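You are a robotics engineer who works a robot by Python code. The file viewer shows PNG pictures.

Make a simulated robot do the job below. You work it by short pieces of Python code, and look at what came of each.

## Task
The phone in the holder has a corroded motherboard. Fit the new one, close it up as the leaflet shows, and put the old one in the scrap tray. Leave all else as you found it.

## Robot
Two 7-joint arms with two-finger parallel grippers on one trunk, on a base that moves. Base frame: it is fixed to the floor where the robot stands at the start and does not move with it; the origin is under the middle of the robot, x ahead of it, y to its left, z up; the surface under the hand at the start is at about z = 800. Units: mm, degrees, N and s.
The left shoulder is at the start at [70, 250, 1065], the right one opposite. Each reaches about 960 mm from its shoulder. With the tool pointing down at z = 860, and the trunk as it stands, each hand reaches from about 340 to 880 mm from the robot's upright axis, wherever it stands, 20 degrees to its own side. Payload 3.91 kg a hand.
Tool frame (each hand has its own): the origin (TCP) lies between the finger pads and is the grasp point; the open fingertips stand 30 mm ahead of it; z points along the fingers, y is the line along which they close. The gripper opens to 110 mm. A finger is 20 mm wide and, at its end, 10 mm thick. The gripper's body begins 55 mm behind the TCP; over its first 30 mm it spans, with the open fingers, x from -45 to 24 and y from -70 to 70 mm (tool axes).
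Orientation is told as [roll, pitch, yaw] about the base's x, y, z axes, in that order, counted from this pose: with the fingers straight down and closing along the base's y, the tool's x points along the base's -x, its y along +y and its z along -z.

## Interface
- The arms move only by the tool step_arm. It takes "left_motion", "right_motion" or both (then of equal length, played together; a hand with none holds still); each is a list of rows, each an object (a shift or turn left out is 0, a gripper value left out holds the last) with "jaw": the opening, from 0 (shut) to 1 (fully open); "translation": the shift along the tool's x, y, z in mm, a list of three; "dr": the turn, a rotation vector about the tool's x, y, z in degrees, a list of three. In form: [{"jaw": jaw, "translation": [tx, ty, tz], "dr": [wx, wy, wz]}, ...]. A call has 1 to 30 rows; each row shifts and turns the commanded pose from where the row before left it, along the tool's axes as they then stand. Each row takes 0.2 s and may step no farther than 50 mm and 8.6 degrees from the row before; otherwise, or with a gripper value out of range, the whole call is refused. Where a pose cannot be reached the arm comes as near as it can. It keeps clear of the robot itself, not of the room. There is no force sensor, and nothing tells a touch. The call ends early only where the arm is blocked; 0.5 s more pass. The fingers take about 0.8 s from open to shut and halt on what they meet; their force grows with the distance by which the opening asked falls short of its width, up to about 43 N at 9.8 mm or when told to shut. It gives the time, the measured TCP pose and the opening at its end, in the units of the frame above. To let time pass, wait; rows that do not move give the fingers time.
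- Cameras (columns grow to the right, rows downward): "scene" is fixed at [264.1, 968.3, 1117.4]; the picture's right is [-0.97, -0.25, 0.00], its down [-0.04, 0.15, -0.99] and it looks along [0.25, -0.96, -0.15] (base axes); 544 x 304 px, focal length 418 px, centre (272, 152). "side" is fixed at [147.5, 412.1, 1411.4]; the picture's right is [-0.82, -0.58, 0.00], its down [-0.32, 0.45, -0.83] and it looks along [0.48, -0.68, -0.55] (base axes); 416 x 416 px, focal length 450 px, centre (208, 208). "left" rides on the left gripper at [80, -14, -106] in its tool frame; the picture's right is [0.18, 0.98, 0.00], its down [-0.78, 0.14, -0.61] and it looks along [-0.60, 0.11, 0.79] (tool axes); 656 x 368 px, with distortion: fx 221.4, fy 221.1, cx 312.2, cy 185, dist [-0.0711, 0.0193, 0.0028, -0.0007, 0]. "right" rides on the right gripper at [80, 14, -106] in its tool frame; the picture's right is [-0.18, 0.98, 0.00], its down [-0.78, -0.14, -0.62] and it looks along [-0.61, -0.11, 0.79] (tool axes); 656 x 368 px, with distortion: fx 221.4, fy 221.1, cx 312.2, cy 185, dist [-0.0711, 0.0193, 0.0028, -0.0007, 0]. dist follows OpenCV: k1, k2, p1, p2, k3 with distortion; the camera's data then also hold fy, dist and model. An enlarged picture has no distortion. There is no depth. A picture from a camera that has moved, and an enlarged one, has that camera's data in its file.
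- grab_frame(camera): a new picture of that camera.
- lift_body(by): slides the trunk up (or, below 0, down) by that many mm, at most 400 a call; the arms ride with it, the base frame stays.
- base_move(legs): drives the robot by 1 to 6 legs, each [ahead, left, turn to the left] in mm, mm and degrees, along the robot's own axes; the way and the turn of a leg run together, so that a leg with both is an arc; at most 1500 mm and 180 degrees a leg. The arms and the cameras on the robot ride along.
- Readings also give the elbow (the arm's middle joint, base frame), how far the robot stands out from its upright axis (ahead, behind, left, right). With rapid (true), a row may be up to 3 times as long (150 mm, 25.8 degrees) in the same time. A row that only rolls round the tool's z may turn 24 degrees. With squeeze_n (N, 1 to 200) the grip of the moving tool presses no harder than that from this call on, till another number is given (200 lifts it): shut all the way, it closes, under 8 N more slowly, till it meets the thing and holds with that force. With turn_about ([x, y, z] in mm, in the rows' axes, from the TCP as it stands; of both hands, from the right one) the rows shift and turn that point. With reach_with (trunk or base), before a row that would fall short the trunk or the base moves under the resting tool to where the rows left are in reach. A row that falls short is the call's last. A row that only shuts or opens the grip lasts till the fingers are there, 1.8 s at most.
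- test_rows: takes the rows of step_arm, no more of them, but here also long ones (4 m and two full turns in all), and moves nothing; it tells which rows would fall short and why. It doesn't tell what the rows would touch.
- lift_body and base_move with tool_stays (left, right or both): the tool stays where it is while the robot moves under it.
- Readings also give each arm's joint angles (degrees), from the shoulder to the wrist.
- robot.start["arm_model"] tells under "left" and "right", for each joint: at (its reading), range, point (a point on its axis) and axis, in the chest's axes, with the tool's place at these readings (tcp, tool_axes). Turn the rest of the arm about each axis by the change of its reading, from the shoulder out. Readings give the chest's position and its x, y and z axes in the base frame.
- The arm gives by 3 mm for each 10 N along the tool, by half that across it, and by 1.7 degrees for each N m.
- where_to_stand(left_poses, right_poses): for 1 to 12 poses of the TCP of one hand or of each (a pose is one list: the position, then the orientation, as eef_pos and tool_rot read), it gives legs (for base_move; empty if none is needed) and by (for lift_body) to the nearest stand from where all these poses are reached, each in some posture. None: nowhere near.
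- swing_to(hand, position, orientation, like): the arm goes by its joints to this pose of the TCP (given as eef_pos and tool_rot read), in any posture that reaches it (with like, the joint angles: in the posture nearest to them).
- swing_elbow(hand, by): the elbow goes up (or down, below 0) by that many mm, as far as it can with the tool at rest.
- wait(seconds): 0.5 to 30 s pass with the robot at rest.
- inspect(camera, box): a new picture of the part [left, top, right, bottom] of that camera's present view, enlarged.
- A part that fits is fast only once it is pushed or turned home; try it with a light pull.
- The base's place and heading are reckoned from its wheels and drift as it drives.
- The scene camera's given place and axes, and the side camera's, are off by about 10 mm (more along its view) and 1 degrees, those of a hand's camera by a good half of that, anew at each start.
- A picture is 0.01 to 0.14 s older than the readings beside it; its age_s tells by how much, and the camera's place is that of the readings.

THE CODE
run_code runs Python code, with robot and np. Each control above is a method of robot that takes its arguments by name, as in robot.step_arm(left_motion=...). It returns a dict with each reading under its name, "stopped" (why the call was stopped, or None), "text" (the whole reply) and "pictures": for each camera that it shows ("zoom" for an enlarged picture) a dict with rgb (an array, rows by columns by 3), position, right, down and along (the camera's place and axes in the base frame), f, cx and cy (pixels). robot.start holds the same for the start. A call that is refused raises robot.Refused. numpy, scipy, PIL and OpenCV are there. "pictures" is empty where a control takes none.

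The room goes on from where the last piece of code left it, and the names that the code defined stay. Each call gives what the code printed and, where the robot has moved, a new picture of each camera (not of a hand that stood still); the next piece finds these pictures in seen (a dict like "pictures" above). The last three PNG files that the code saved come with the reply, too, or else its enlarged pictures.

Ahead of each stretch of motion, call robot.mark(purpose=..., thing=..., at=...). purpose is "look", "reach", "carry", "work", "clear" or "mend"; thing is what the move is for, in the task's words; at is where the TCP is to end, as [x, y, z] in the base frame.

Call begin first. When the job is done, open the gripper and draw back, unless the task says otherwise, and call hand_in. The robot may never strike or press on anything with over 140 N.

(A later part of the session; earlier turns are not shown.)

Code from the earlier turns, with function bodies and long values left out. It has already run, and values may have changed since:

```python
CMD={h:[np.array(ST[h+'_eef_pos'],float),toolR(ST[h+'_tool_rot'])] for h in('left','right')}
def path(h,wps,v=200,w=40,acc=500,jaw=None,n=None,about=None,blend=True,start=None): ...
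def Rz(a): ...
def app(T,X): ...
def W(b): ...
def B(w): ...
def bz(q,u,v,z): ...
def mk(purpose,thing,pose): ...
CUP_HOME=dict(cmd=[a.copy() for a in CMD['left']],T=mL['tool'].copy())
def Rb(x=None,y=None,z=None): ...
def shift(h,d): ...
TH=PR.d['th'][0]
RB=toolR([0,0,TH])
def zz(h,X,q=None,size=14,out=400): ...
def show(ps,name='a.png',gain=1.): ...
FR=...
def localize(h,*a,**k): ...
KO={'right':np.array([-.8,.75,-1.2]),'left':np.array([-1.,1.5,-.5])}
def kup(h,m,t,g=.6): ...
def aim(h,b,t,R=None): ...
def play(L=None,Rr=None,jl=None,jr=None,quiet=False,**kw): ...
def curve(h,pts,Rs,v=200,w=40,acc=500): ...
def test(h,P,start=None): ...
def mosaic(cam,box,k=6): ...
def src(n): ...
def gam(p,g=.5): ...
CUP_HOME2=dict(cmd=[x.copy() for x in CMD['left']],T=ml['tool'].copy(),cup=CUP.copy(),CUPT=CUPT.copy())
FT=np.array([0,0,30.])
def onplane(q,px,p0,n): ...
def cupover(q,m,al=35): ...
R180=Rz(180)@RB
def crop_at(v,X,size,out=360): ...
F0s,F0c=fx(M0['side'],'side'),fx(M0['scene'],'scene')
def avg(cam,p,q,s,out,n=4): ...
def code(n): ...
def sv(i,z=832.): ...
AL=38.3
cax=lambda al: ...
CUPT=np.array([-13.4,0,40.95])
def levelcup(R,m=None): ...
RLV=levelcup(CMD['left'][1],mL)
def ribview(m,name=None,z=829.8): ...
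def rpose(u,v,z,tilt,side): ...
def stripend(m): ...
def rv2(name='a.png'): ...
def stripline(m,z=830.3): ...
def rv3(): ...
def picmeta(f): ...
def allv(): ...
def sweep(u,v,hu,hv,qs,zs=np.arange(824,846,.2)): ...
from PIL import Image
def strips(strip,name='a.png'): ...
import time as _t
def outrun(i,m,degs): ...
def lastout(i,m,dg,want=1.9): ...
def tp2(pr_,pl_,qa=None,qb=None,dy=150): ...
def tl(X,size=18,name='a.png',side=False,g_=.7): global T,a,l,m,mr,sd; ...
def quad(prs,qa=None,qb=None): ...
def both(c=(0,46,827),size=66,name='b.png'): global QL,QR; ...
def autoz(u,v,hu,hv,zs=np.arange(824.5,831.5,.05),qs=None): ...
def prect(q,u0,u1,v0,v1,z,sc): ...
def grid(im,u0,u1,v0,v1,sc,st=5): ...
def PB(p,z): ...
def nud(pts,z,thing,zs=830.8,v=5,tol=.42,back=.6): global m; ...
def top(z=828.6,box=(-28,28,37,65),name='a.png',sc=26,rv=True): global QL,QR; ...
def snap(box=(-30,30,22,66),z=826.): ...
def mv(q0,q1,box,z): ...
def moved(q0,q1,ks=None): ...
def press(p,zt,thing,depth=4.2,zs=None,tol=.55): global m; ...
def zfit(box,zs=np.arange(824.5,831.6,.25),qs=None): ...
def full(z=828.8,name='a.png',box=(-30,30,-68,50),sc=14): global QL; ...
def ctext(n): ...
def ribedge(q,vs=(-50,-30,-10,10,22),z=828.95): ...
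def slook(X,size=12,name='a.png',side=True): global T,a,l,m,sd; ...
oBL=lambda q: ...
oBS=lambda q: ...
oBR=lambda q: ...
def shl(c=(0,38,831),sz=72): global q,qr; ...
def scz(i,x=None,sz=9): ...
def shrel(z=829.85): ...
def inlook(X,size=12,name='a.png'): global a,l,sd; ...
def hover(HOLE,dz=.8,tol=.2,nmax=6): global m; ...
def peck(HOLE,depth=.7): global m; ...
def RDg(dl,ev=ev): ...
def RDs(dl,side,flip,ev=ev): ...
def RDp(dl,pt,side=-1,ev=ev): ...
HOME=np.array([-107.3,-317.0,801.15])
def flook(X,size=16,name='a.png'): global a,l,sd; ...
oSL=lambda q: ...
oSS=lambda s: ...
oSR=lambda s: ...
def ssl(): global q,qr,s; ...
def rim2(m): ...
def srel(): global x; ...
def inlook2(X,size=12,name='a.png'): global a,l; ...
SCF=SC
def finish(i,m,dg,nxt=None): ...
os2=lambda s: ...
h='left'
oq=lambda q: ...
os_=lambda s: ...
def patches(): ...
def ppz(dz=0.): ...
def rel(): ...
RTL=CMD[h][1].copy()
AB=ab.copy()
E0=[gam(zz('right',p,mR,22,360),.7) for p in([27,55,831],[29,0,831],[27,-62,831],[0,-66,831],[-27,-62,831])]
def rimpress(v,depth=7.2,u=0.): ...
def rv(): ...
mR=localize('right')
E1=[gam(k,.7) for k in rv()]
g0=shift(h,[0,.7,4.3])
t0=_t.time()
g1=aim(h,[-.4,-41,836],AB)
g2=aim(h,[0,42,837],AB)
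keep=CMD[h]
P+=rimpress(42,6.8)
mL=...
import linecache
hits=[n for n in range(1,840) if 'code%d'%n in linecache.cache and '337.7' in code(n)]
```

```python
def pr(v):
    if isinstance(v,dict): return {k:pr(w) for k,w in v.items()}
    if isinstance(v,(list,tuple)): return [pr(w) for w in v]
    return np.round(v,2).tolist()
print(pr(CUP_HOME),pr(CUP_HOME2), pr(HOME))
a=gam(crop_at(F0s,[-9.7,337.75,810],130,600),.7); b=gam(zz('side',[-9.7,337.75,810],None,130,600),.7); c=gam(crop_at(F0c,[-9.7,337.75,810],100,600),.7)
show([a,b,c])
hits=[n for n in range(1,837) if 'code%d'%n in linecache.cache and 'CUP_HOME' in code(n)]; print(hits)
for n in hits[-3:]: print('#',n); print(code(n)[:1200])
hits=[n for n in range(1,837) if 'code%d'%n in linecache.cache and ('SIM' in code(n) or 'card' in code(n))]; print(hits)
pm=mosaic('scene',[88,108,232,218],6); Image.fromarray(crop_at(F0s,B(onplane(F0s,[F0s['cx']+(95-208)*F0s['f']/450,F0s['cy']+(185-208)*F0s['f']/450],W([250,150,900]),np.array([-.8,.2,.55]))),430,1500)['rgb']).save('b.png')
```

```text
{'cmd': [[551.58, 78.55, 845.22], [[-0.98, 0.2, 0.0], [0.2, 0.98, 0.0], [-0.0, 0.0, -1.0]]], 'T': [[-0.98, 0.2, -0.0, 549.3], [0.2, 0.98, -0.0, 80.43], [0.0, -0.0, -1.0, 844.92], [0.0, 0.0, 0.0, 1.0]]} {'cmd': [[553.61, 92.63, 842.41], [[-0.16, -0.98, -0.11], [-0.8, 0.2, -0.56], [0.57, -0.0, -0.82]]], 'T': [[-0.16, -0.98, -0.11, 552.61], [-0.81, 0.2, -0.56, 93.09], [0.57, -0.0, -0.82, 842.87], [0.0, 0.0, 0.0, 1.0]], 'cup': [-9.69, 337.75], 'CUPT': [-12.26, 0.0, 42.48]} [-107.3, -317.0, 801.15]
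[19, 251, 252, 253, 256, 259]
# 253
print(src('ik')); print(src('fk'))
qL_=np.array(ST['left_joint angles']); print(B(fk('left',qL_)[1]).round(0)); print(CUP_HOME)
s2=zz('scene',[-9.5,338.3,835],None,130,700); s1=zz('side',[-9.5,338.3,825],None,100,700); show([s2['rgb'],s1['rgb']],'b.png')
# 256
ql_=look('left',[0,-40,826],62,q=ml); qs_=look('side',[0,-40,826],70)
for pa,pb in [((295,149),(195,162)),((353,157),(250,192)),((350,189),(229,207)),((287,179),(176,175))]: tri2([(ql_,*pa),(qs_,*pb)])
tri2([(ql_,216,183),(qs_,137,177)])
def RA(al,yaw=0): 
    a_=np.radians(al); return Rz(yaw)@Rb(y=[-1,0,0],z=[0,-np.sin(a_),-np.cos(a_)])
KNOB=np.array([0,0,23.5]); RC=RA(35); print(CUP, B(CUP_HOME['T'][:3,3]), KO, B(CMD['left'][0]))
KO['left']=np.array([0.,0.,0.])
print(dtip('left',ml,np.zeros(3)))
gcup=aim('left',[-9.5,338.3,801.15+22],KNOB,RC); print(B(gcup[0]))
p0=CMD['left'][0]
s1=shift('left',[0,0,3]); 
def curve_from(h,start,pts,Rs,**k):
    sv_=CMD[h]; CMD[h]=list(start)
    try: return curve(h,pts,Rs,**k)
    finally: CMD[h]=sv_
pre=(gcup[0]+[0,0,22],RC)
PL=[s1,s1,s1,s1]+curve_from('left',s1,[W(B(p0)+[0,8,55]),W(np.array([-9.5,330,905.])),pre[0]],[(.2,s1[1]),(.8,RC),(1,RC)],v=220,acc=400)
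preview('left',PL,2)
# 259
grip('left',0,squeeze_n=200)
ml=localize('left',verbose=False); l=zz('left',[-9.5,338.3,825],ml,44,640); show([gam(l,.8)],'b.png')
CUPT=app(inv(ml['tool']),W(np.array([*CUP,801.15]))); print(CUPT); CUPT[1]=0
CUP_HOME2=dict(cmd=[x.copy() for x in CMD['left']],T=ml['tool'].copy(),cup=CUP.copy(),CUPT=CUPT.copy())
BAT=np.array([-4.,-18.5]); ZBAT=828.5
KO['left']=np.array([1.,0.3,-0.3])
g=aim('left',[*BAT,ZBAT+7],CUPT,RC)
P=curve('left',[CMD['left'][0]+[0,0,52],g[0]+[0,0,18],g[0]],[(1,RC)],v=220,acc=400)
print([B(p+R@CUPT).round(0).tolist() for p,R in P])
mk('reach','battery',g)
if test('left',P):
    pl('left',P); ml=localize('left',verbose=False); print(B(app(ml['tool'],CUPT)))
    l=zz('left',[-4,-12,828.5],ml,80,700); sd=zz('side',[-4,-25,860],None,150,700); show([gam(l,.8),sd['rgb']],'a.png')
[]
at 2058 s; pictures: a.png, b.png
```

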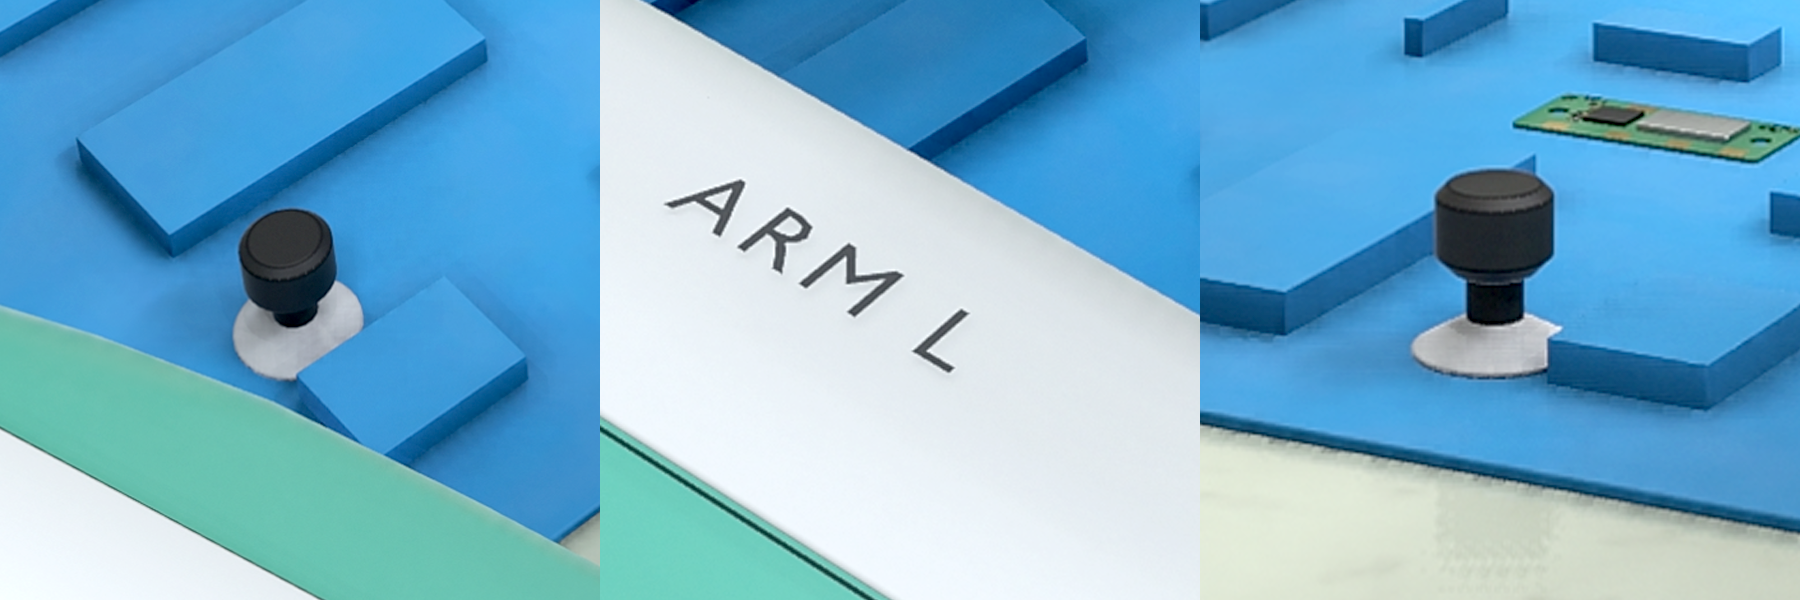

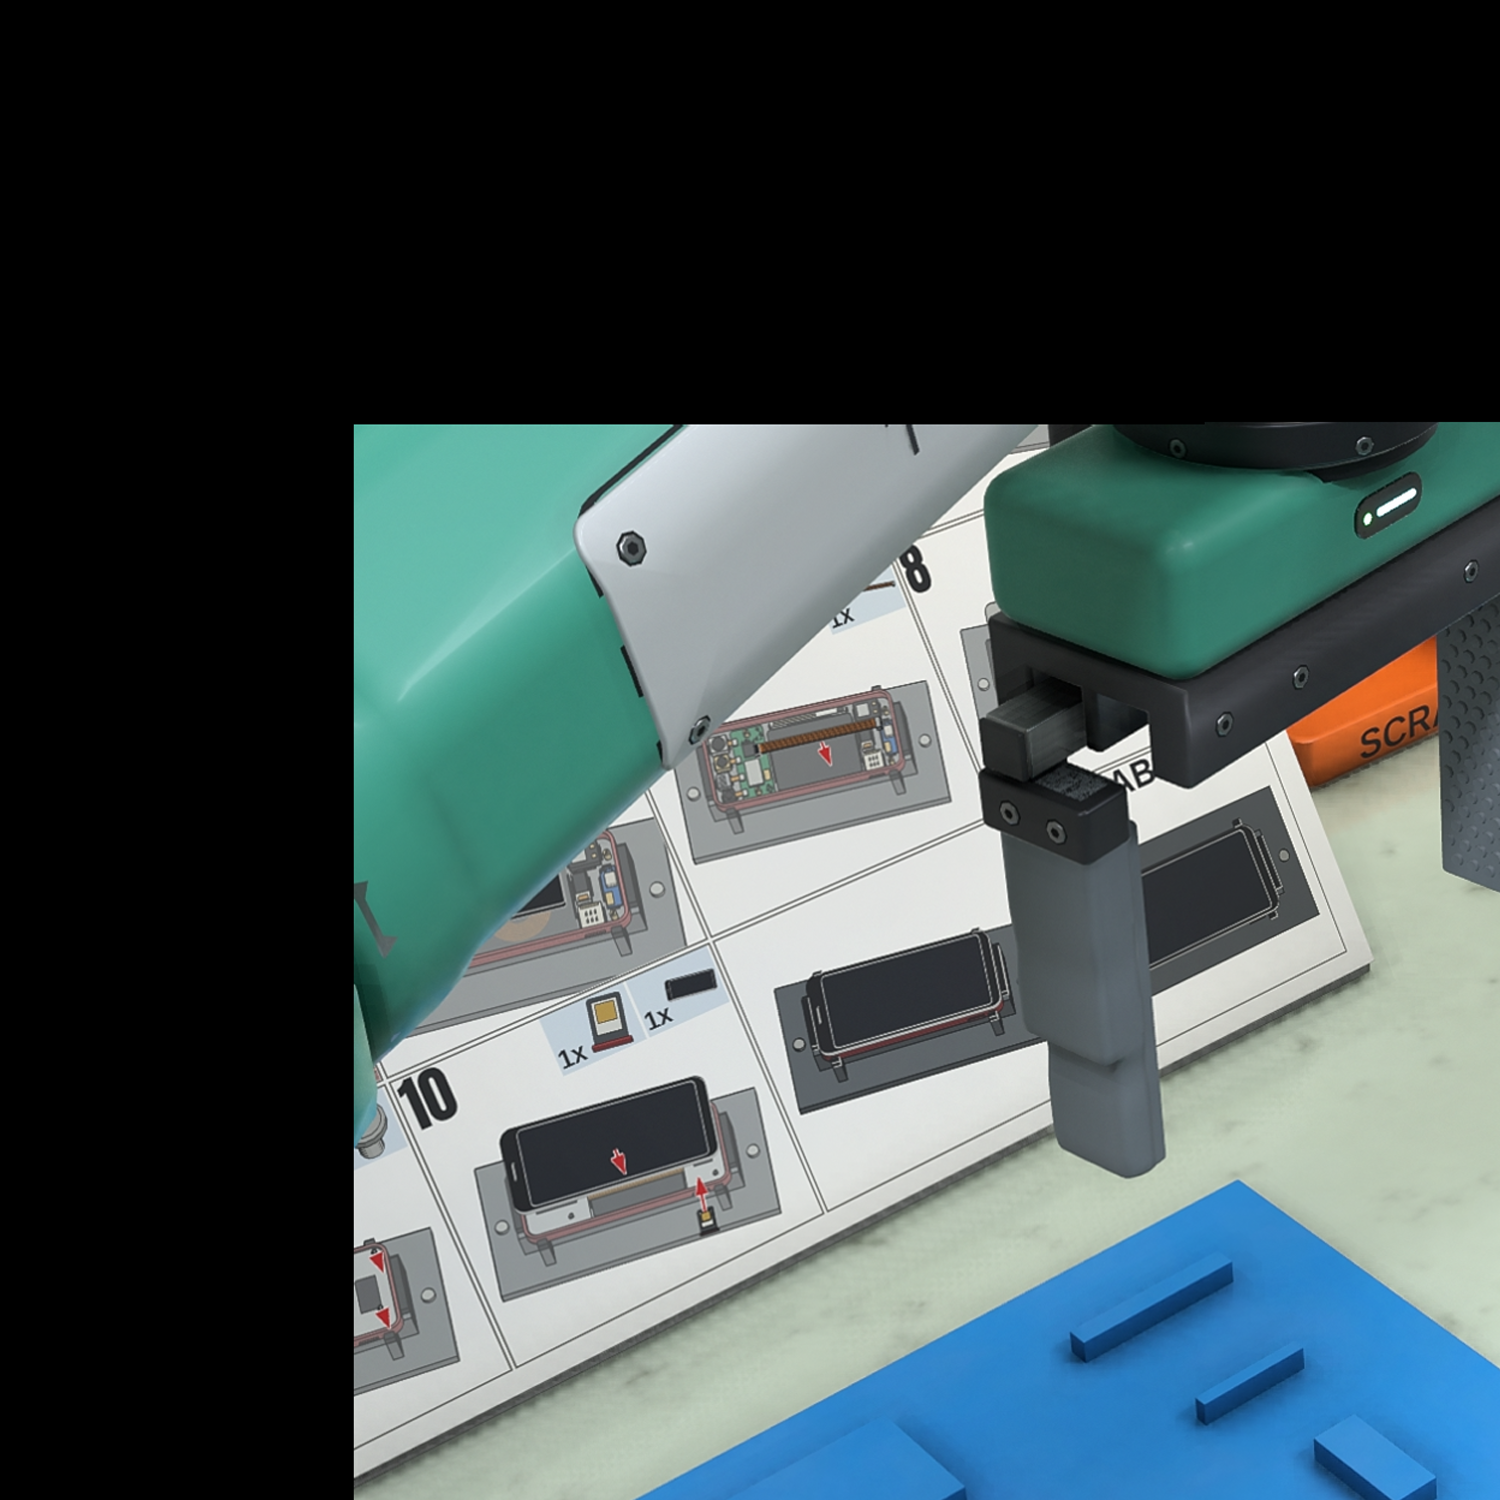

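```python
t0=_t.time(); h='left'
RH=Rz(TH)@RLV; print(TH,RH.round(2)); KO[h]=np.array([2.0,2.9,.4]); g1=aim(h,[0,42,838],AB); P1=path(h,[g1],v=30,acc=120)
keep=CMD[h]; CMD[h]=list(g1); KO[h]=np.array([0.3,3.4,.5]); xy=[-8.5,337.75]
g=aim(h,[*xy,815],CUPT,RH)
P2=curve(h,[aim(h,[8,85,866],CUPT,RTL)[0],aim(h,[-7,320,850],CUPT,RH)[0],g[0]],[(.05,RTL),(.7,RH),(1,RH)],v=190,w=25,acc=300); CMD[h]=keep
P=P1+P2; print([B(p+R@CUPT).round(0).tolist() for p,R in P][::2])
if test(h,P):
    mk('carry','suction cup',aim(h,[*xy,801.2],CUPT,RH)); play(P); mL=localize(h); c=B(app(mL['tool'],CUPT)); print(c.round(2))
    ax=np.array([np.sin(np.radians(AL)),0,-np.cos(np.radians(AL))]); print((Rz(-TH)@mL['tool'][:3,:3]@ax).round(4))
    ppz(0); patches()
    q=zz('left',[*xy,805],mL,110,600); show([cupover(q,mL,AL),gam(zz('scene',[*xy,815],None,100,600),.8),gam(zz('side',[0,0,830],None,150,600),.8)],'b.png')
print(_t.time()-t0)
```

```text
-11.432672119386273 [[-0.16 -0.98 -0.13]
 [-0.77  0.21 -0.61]
 [ 0.62 -0.   -0.78]]
[[11.0, 41.0, 830.0], [11.0, 42.0, 840.0], [11.0, 46.0, 845.0], [6.0, 86.0, 862.0], [0.0, 157.0, 859.0], [-5.0, 230.0, 855.0], [-7.0, 302.0, 850.0], [-9.0, 332.0, 819.0]]
every row is in reach
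left t 2062.4 pos [554.5  89.8 854.8] rot [-0.1, 38.2, 78.0] w 18.3 err [ 1.6 -0.5  0.1] [ 0.22  0.06 -0.04] q [88.7, 55.9, -97.8, 109.9, -65.0, 54.2, -50.9]
left loc n 7 0 3 med 0.08 None 0.13 sd 0.07 B [ -7.75 352.9  855.08] -cmd [0.99 3.7  0.17] [0.34 0.08 0.26]
[ -7.73 338.23 814.57]
[-0.0018 -0.0042  1.    ]
{'slot': ([-0.18, 0.31], 0.993), 'far': ([-0.46, 0.47], 0.998), 'tab': ([-1.8, -1.36], 0.942), 'near': ([-0.4, 0.27], 0.997)}
18.893293619155884
at 2062 s; pictures: scene, left, side, a.png, b.png
```

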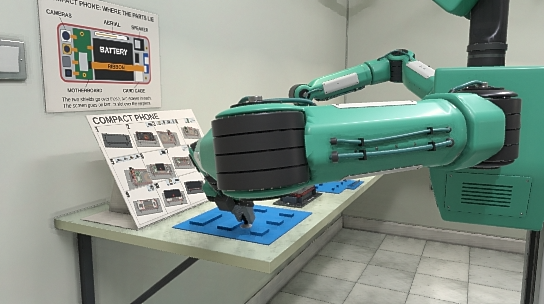

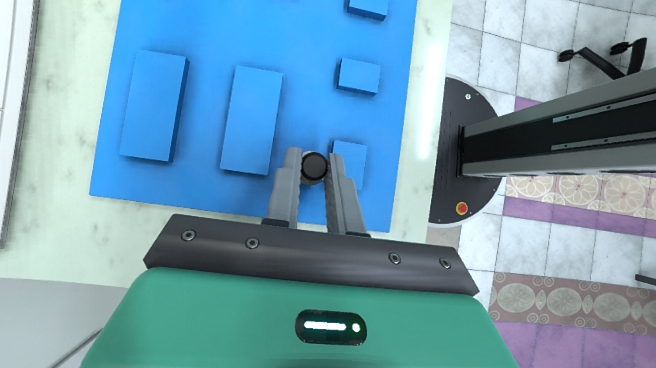

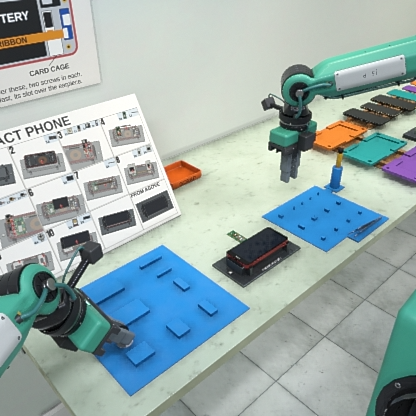

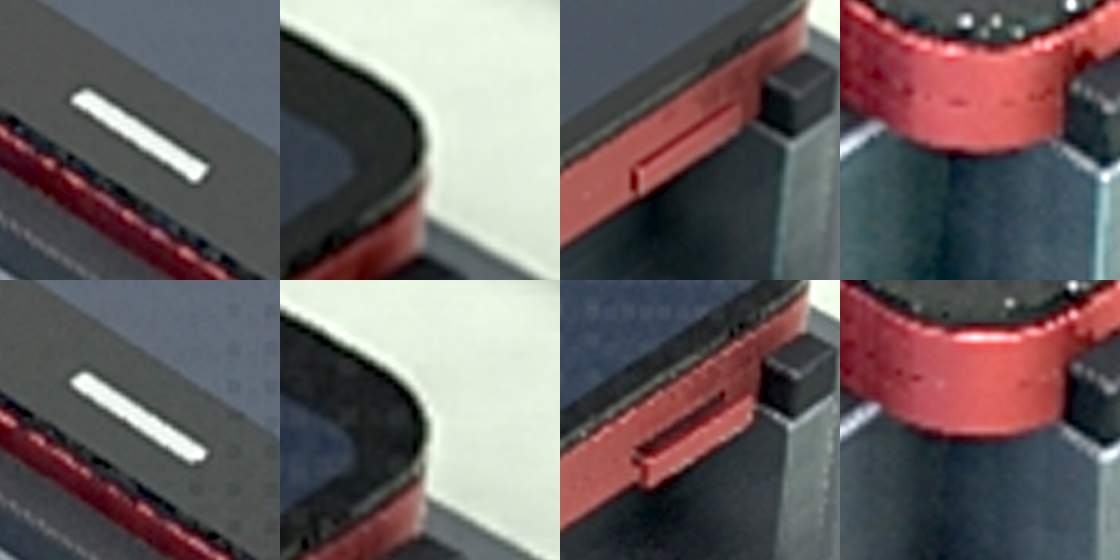

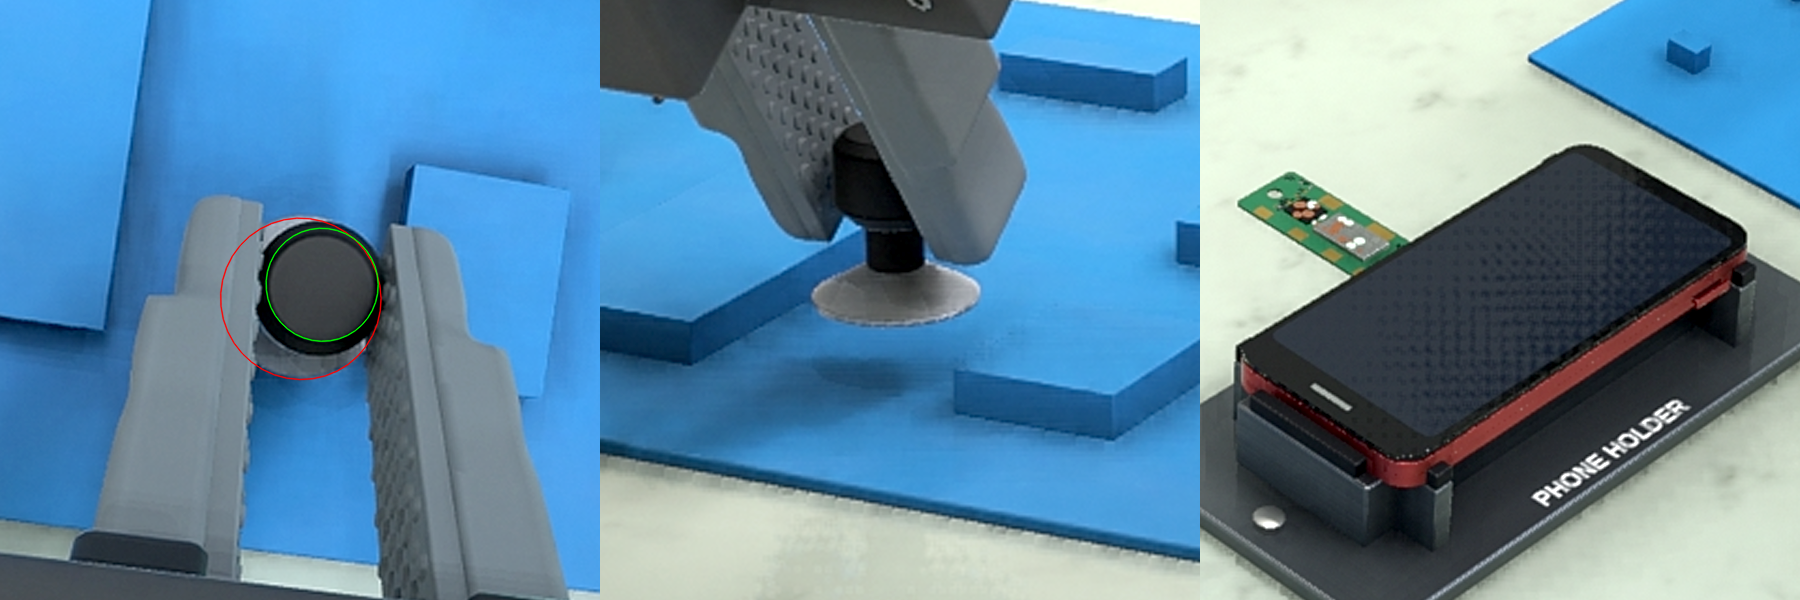

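```python
t0=_t.time(); kup(h,mL,CUPT,.9)
g0=aim(h,[*xy,803.5],CUPT); g=aim(h,[*xy,801.0],CUPT)
play(path(h,[g0],v=35,acc=150)+path(h,[g],v=12,start=g0)); mL=localize(h); c=B(app(mL['tool'],CUPT)); print(c.round(2))
if c[2]<801.9:
    g1=shift(h,[0,6,36]); g2=shift(h,[-10,40,105]); mk('clear','suction cup',g2)
    P=[tuple(CMD[h])]*3+curve(h,[g1[0],g2[0]],[(1,CMD[h][1])],v=140,acc=300)
    if test(h,P): play(P,jl=[26,33,36]+list(np.linspace(38,60,len(P)-3)))
show([gam(zz('scene',[*xy,815],None,100,500),.8),gam(zz('side',[*xy,815],None,100,500),.8)],'b.png')
sA=avg('side',[-30,-48,826],None,26,780,3); Image.fromarray(gam(sA,.7)).save('a.png')
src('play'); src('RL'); print(R180.round(2),RB.round(2),FT,SCF)
print(_t.time()-t0)
```

```text
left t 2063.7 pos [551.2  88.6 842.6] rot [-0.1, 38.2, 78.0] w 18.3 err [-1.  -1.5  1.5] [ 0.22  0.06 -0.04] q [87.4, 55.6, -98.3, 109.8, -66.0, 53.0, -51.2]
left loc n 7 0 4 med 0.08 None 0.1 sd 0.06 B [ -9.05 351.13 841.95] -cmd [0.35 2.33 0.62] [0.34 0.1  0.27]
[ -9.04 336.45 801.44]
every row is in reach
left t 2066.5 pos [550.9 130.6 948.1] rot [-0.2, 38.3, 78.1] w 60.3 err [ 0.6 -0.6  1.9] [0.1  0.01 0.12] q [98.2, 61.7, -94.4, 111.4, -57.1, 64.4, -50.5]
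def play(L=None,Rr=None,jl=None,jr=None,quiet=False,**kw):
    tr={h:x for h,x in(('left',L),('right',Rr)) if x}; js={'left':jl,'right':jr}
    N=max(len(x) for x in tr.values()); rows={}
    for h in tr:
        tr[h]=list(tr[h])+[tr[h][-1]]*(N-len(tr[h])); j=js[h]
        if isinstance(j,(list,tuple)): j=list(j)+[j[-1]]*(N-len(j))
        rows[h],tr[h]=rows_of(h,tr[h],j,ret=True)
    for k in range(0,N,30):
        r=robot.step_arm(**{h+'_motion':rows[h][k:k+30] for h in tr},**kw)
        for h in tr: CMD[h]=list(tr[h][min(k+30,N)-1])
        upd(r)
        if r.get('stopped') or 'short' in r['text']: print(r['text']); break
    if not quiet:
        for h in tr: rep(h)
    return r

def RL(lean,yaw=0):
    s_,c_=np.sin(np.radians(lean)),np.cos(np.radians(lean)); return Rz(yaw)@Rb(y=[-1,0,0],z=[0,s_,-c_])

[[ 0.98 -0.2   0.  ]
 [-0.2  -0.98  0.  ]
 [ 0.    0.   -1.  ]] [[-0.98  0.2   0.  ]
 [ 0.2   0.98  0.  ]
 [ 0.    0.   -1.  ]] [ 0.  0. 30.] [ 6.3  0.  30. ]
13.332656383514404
at 2067 s; pictures: scene, left, side, b.png, a.png
```

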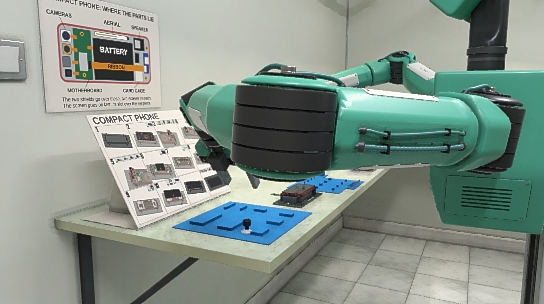

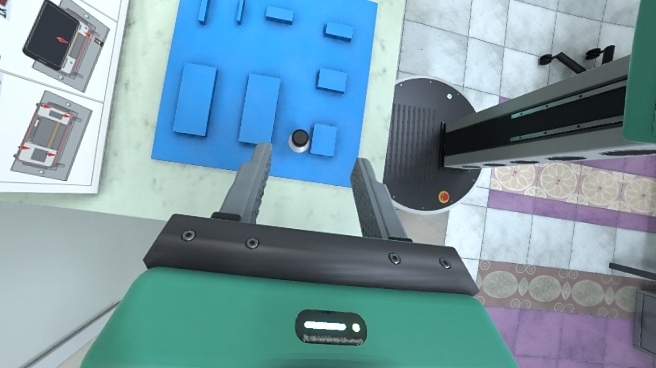

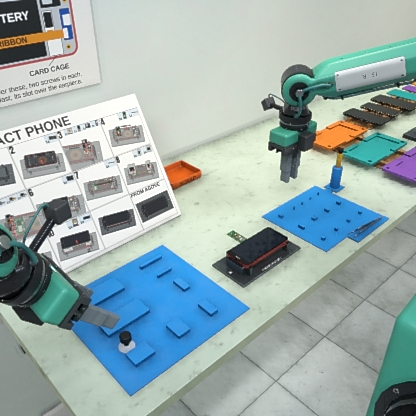

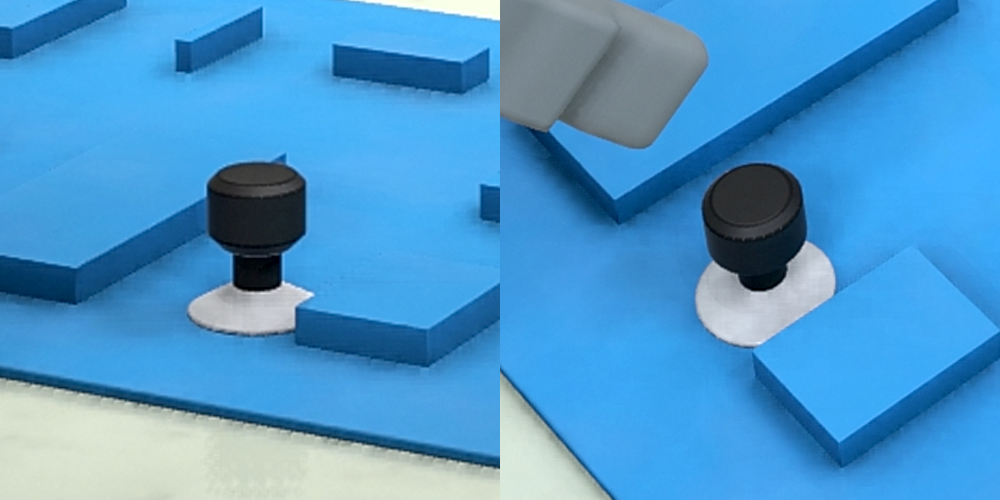

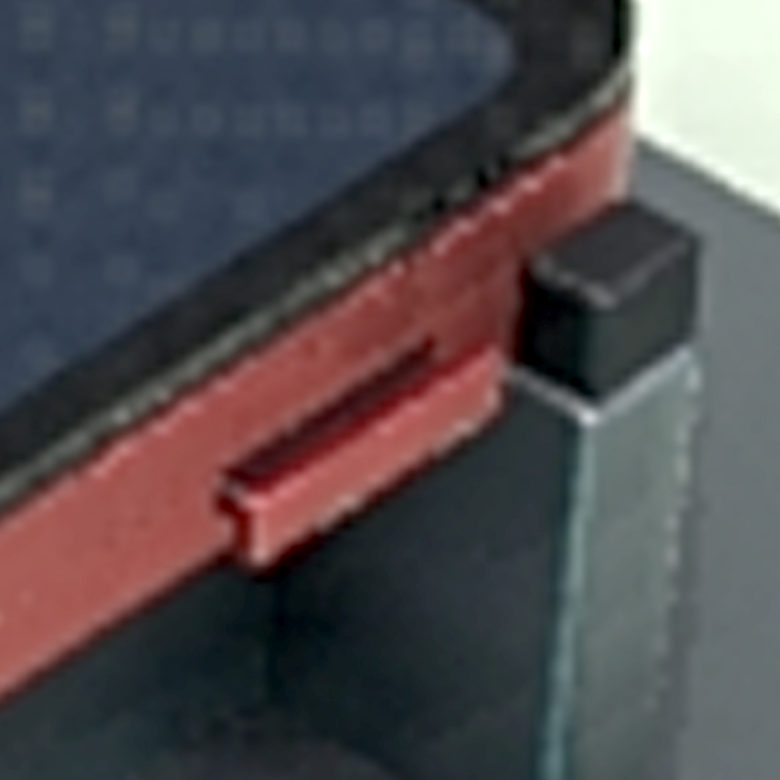

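```python
sB=avg('scene',[-31,-48,826],None,22,780,4); oB=crop_at(F0c,[-31,-48,826],22,780); oA=crop_at(F0s,[-30,-48,826],26,780)
Image.fromarray(np.concatenate([np.concatenate([gam(sA,.7),gam(sB,.7)],1),np.concatenate([gam(oA,.7),gam(oB,.7)],1)])).save('a.png')
def onu(q,px,py,u): return B(onplane(q,(px,py),W([u,0,826]),W([u+1,0,826])-W([u,0,826]))).round(2)
print('slot',onu(sA,228,468,-29.5),onu(sA,435,340,-29.5))
for u in(-31.5,-32.5): print(u,onu(sA,250,505,u),onu(sA,252,565,u),onu(sA,497,348,u),onu(sA,497,405,u))
print('post',onu(sA,527,262,-29.8),onu(sA,515,372,-29.8),[bz(sA,*p,828.) .round(1) for p in((527,262),(590,305),(698,240))])
print(FR if len(str(FR))<400 else '')
```

```text
slot [-29.5  -40.08 826.64] [-29.5  -50.94 826.27]
-31.5 [-31.5  -38.74 826.94] [-31.5  -39.22 824.18] [-31.5  -51.66 826.67] [-31.5  -52.04 824.08]
-32.5 [-32.5  -37.34 828.26] [-32.5  -37.82 825.5 ] [-32.5  -50.24 827.99] [-32.5  -50.61 825.4 ]
post [-29.8  -55.24 827.45] [-29.8  -55.28 822.8 ] [array([-30.2, -54.7, 828. ]), array([-33.1, -54.4, 828. ]), array([-33.3, -59.8, 828. ])]
{'a': np.float64(29.770439674573968), 'b': np.float64(66.30268301177951), 'w': np.float64(2.2747410727567314), 'z': np.float64(830.6435589202358)}
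at 2067 s; pictures: a.png
```

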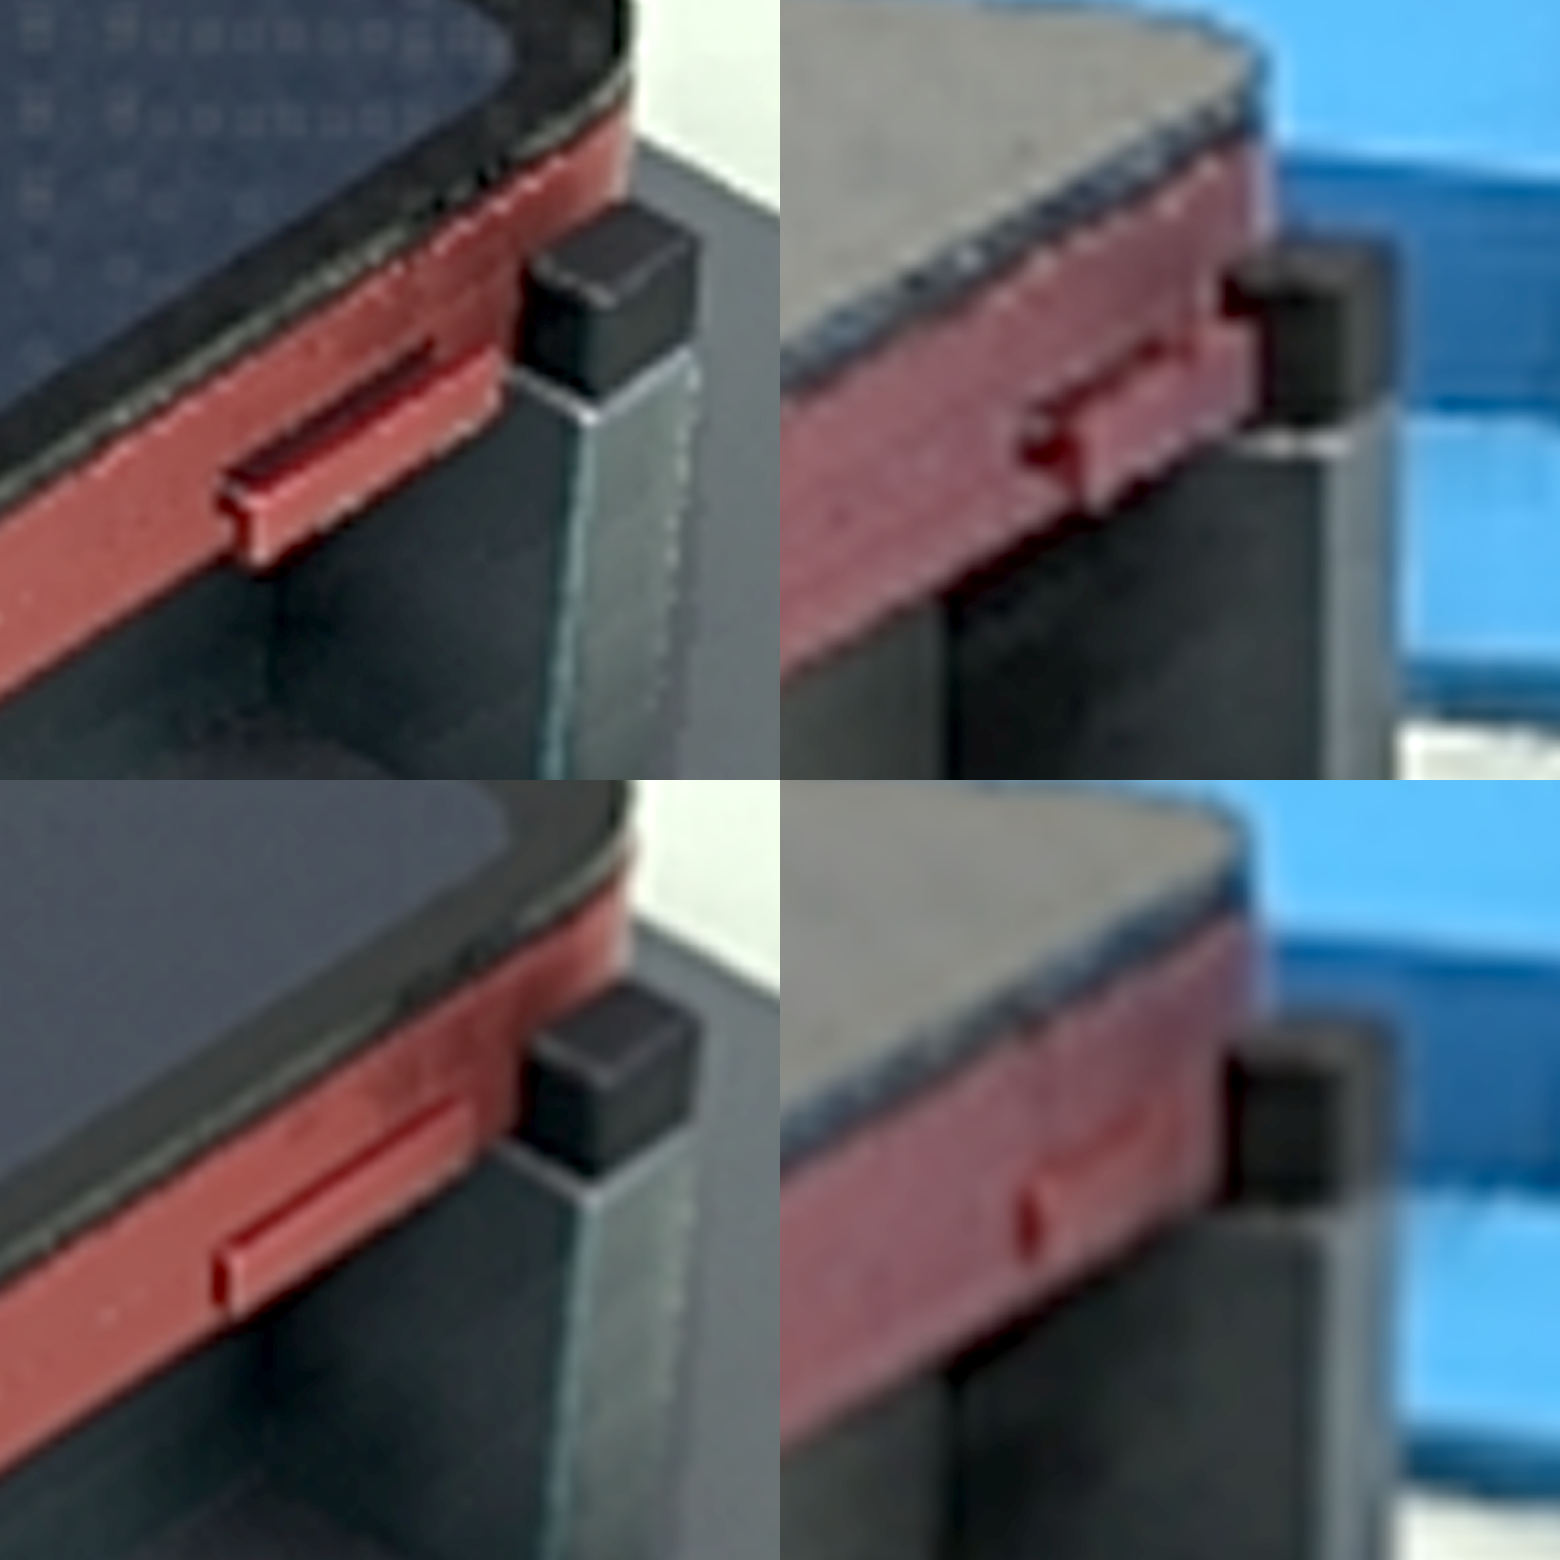

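```python
t0=_t.time(); h='right'; a_=np.radians(7); RS=Rb(y=[0,-1,0],z=[np.sin(a_),0,-np.cos(a_)]); PC=np.array([10.,0,25]); print(RS.round(2))
KO[h]=np.array([.6,.5,1.4]); g=aim(h,[-38.5,-41.0,825.5],PC,RS)
P=curve(h,[aim(h,[-30,-62,872],PC,RS)[0],aim(h,[-39.5,-41,848],PC,RS)[0],g[0]],[(.6,RS),(1,RS)],v=150,acc=250)
print([B(p+R@PC).round(0).tolist() for p,R in P])
if test(h,P):
    mk('mend','card tray',aim(h,[-30.2,-41.5,825.5],PC,RS)); play(Rr=P,jr=[12,6,0]); m=localize(h); print(B(app(m['tool'],PC)).round(2),(Rz(-TH)@m['tool'][:3,:3]).round(3))
    sA=zz('side',[-34,-45,828],None,60,640); sB=zz('scene',[-34,-45,828],None,45,640); r_=zz('right',[-34,-45,828],m,50,640); show([gam(k,.7) for k in(sA,sB,r_)])
print(_t.time()-t0)
```

```text
[[ 0.97 -0.2   0.12]
 [-0.2  -0.98 -0.02]
 [ 0.12  0.   -0.99]]
[[75.0, -174.0, 896.0], [67.0, -165.0, 894.0], [52.0, -150.0, 891.0], [34.0, -130.0, 886.0], [16.0, -111.0, 882.0], [-3.0, -91.0, 877.0], [-22.0, -72.0, 873.0], [-35.0, -52.0, 859.0], [-39.0, -42.0, 841.0], [-39.0, -41.0, 828.0], [-39.0, -41.0, 824.0]]
every row is in reach
right t 2069.7 pos [ 432.2 -284.6  848.4] rot [0.4, 7.1, 168.5] w 0.0 err [-0.7 -0.6  0.7] [-0.41 -0.05 -0.16] q [-54.7, 136.2, 43.1, 128.3, -89.9, 58.0, 79.8]
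right loc n 18 0 2 med 0.12 None 0.2 sd 0.04 B [-50.73 -40.15 847.95] -cmd [1.39 1.31 0.25] [-0.41 -0.21  0.07]
[-37.68 -40.29 824.4 ] [[ 0.992  0.002  0.125]
 [ 0.003 -1.    -0.007]
 [ 0.125  0.007 -0.992]]
13.596450567245483
at 2070 s; pictures: scene, right, side, a.png
```

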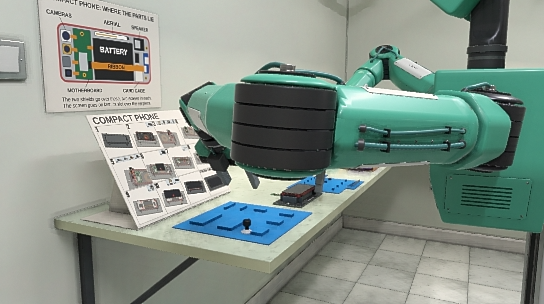

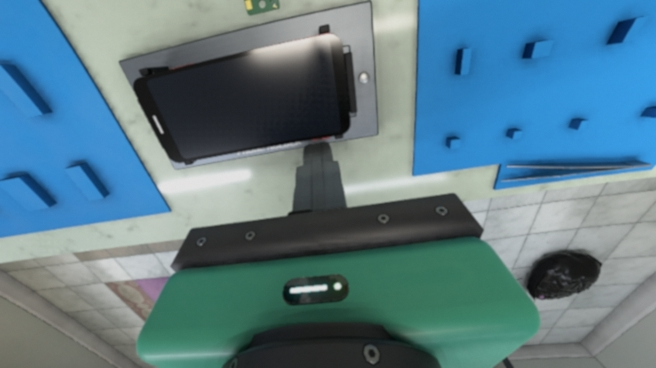

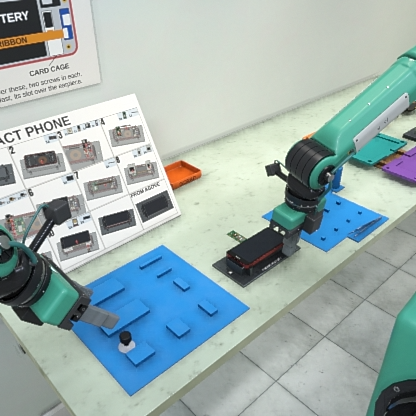

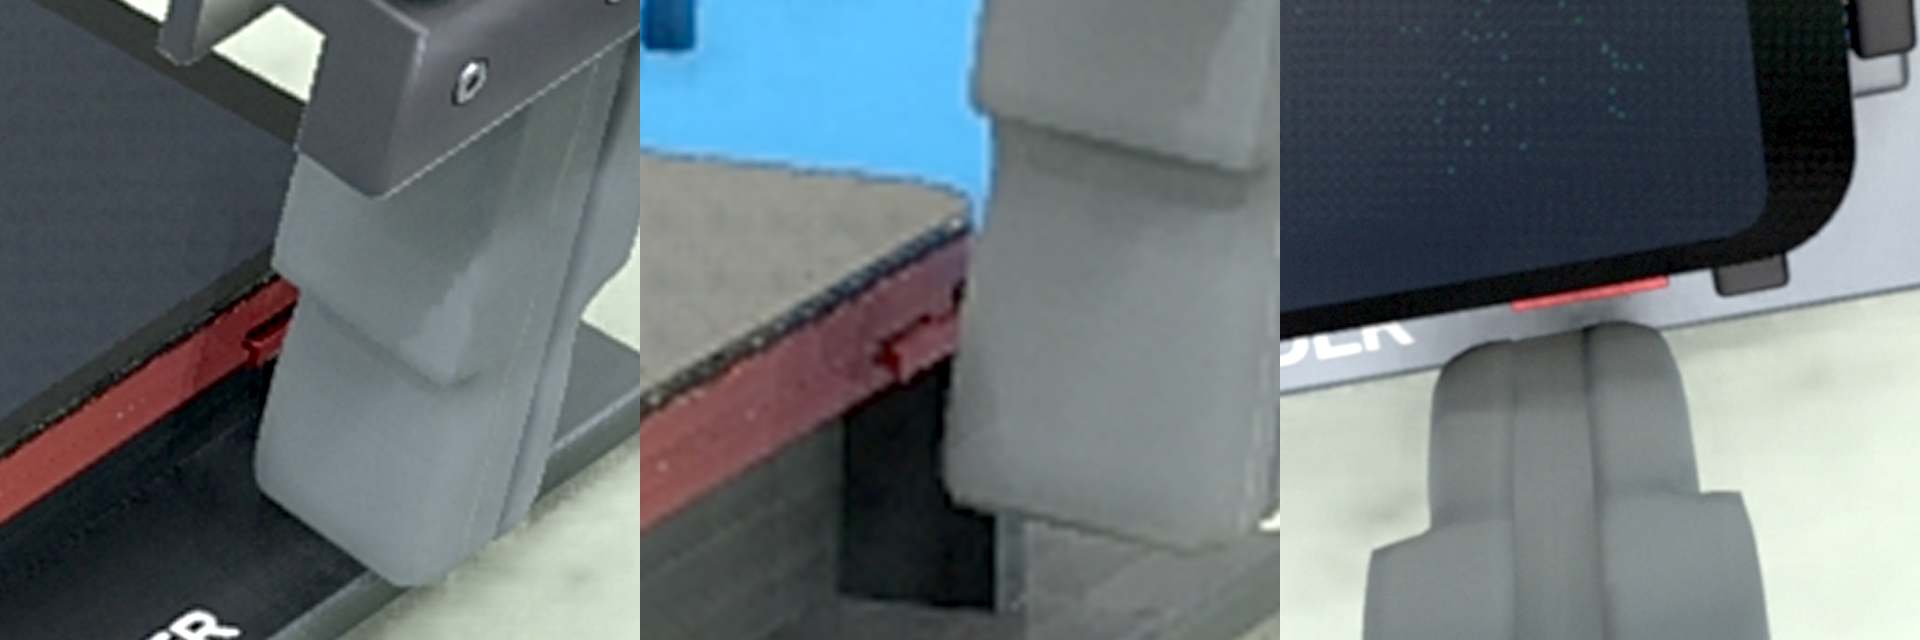

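```python
t0=_t.time(); kup(h,m,PC,.9)
g0=aim(h,[-33.5,-41.8,825.5],PC); g=aim(h,[-28.9,-41.8,825.5],PC)
mk('work','card tray',aim(h,[-30.2,-41.8,825.5],PC))
play(Rr=path(h,[g0],v=15,acc=100)+path(h,[g],v=6,start=g0)+[g]); m=localize(h); print(B(app(m['tool'],PC)).round(2))
sA=zz('side',[-34,-45,828],None,60,640); sB=zz('scene',[-32,-45,828],None,30,640); r_=zz('right',[-32,-45,828],m,40,640); show([gam(k,.7) for k in(sA,sB,r_)]); ppz(0)
print(_t.time()-t0)
```

```text
right t 2071.4 pos [ 438.8 -287.8  848.7] rot [0.4, 7.1, 168.5] w 0.0 err [-2.5 -0.6 -0. ] [-0.41 -0.05 -0.16] q [-54.7, 136.1, 43.1, 127.0, -89.0, 58.0, 78.2]
right loc n 21 1 5 med 0.13 0.11 0.11 sd 0.05 B [-43.02 -42.97 849.18] -cmd [ 0.25 -0.    0.51] [-0.44 -0.16  0.06]
[-29.99 -43.11 825.62]
{'slot': ([-0.05, 0.23], 0.995), 'far': None, 'tab': None, 'near': ([-0.16, 0.24], 0.999)}
14.466613292694092
at 2071 s; pictures: scene, right, side, a.png
```

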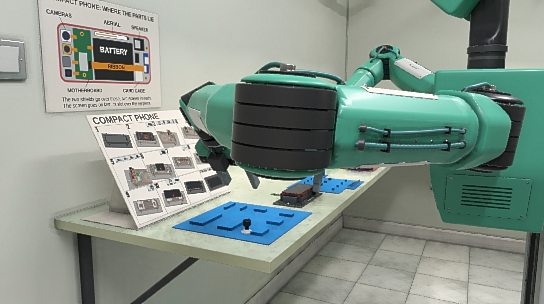

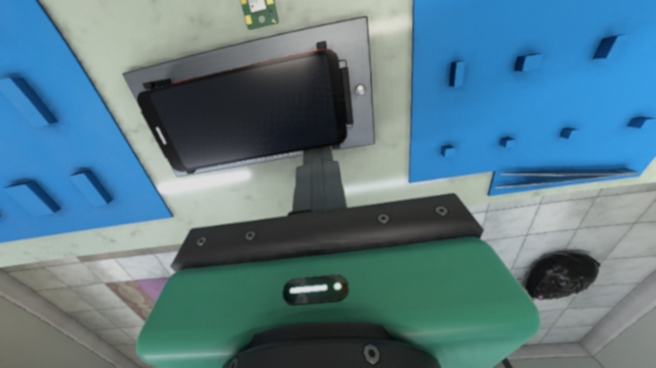

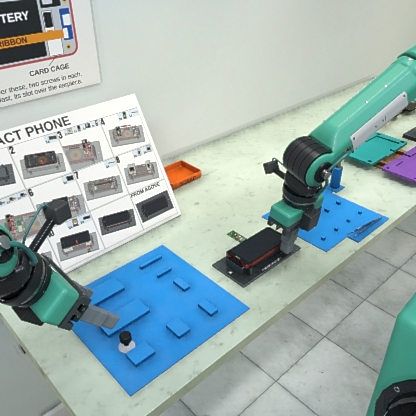

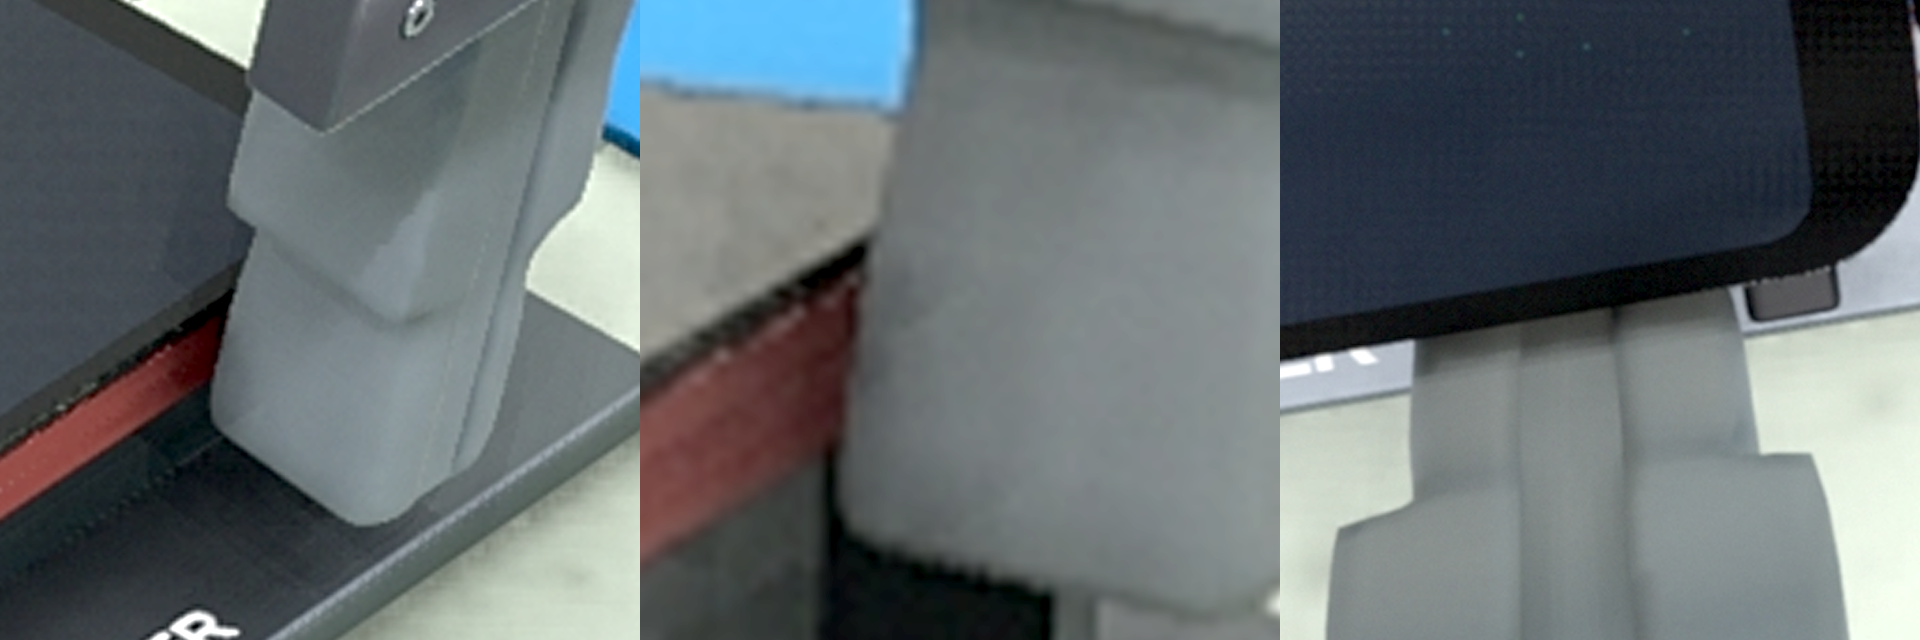

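```python
t0=_t.time()
g=shift(h,[1.1,.5,0]); play(Rr=[g,g]); print(ppz(0)); mT=localize(h); print(B(app(mT['tool'],PC)).round(2))
KO[h]=np.array([1.0,.6,.8]); g1=aim(h,[-37,-41.5,828],PC); g2=aim(h,[-36,-42,850],PC); OB=np.array([69.3,-21.1])
KO[h]=np.array([.8,.6,1.2]); g=aim(h,[*OB,826],FT,R180)
P1=path(h,[g1],v=25,acc=150); keep=CMD[h]; CMD[h]=list(g1)
P2=curve(h,[g2[0],aim(h,[10,-34,868],FT,R180)[0],aim(h,[66,-22,856],FT,R180)[0],g[0]],[(.15,g1[1]),(.7,R180),(1,R180)],v=150,acc=280); CMD[h]=keep
print([B(p+R@FT).round(0).tolist() for p,R in P1+P2])
if test(h,P1+P2):
    mk('clear','card tray',g1); play(Rr=P1,quiet=True)
    sA=avg('side',[-30,-48,826],None,26,600,1); sB=avg('scene',[-31,-48,826],None,22,600,2)
    Image.fromarray(np.concatenate([np.concatenate([gam(sA,.7),gam(sB,.7)],1),np.concatenate([gam(crop_at(F0s,[-30,-48,826],26,600),.7),gam(crop_at(F0c,[-31,-48,826],22,600),.7)],1)])).save('a.png')
print(_t.time()-t0)
```

```text
right t 2071.9 pos [ 439.2 -287.6  848.8] rot [0.4, 6.9, 168.3] w 0.0 err [-3.3 -0.7  0.1] [-0.37  0.14 -0.36] q [-54.7, 136.3, 43.1, 126.8, -88.8, 58.1, 78.0]
{'slot': ([0.46, 0.3], 0.993), 'far': None, 'tab': ([-2.41, -0.4], 0.755), 'near': ([0.29, 0.33], 0.998)}
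{'slot': ([0.46, 0.3], 0.993), 'far': None, 'tab': ([-2.41, -0.4], 0.755), 'near': ([0.29, 0.33], 0.998)}
right loc n 21 0 5 med 0.11 None 0.14 sd 0.04 B [-42.65 -42.64 849.22] -cmd [-0.48 -0.18  0.51] [-0.5   0.01  0.02]
[-29.7  -42.82 825.62]
[[-41.0, -42.0, 819.0], [-45.0, -42.0, 820.0], [-47.0, -42.0, 821.0], [-47.0, -42.0, 826.0], [-45.0, -42.0, 839.0], [-26.0, -40.0, 851.0], [-2.0, -36.0, 860.0], [24.0, -31.0, 863.0], [50.0, -26.0, 858.0], [66.0, -22.0, 843.0], [68.0, -22.0, 829.0], [69.0, -22.0, 825.0]]
every row is in reach
16.445759057998657
at 2073 s; pictures: scene, right, side, a.png
```

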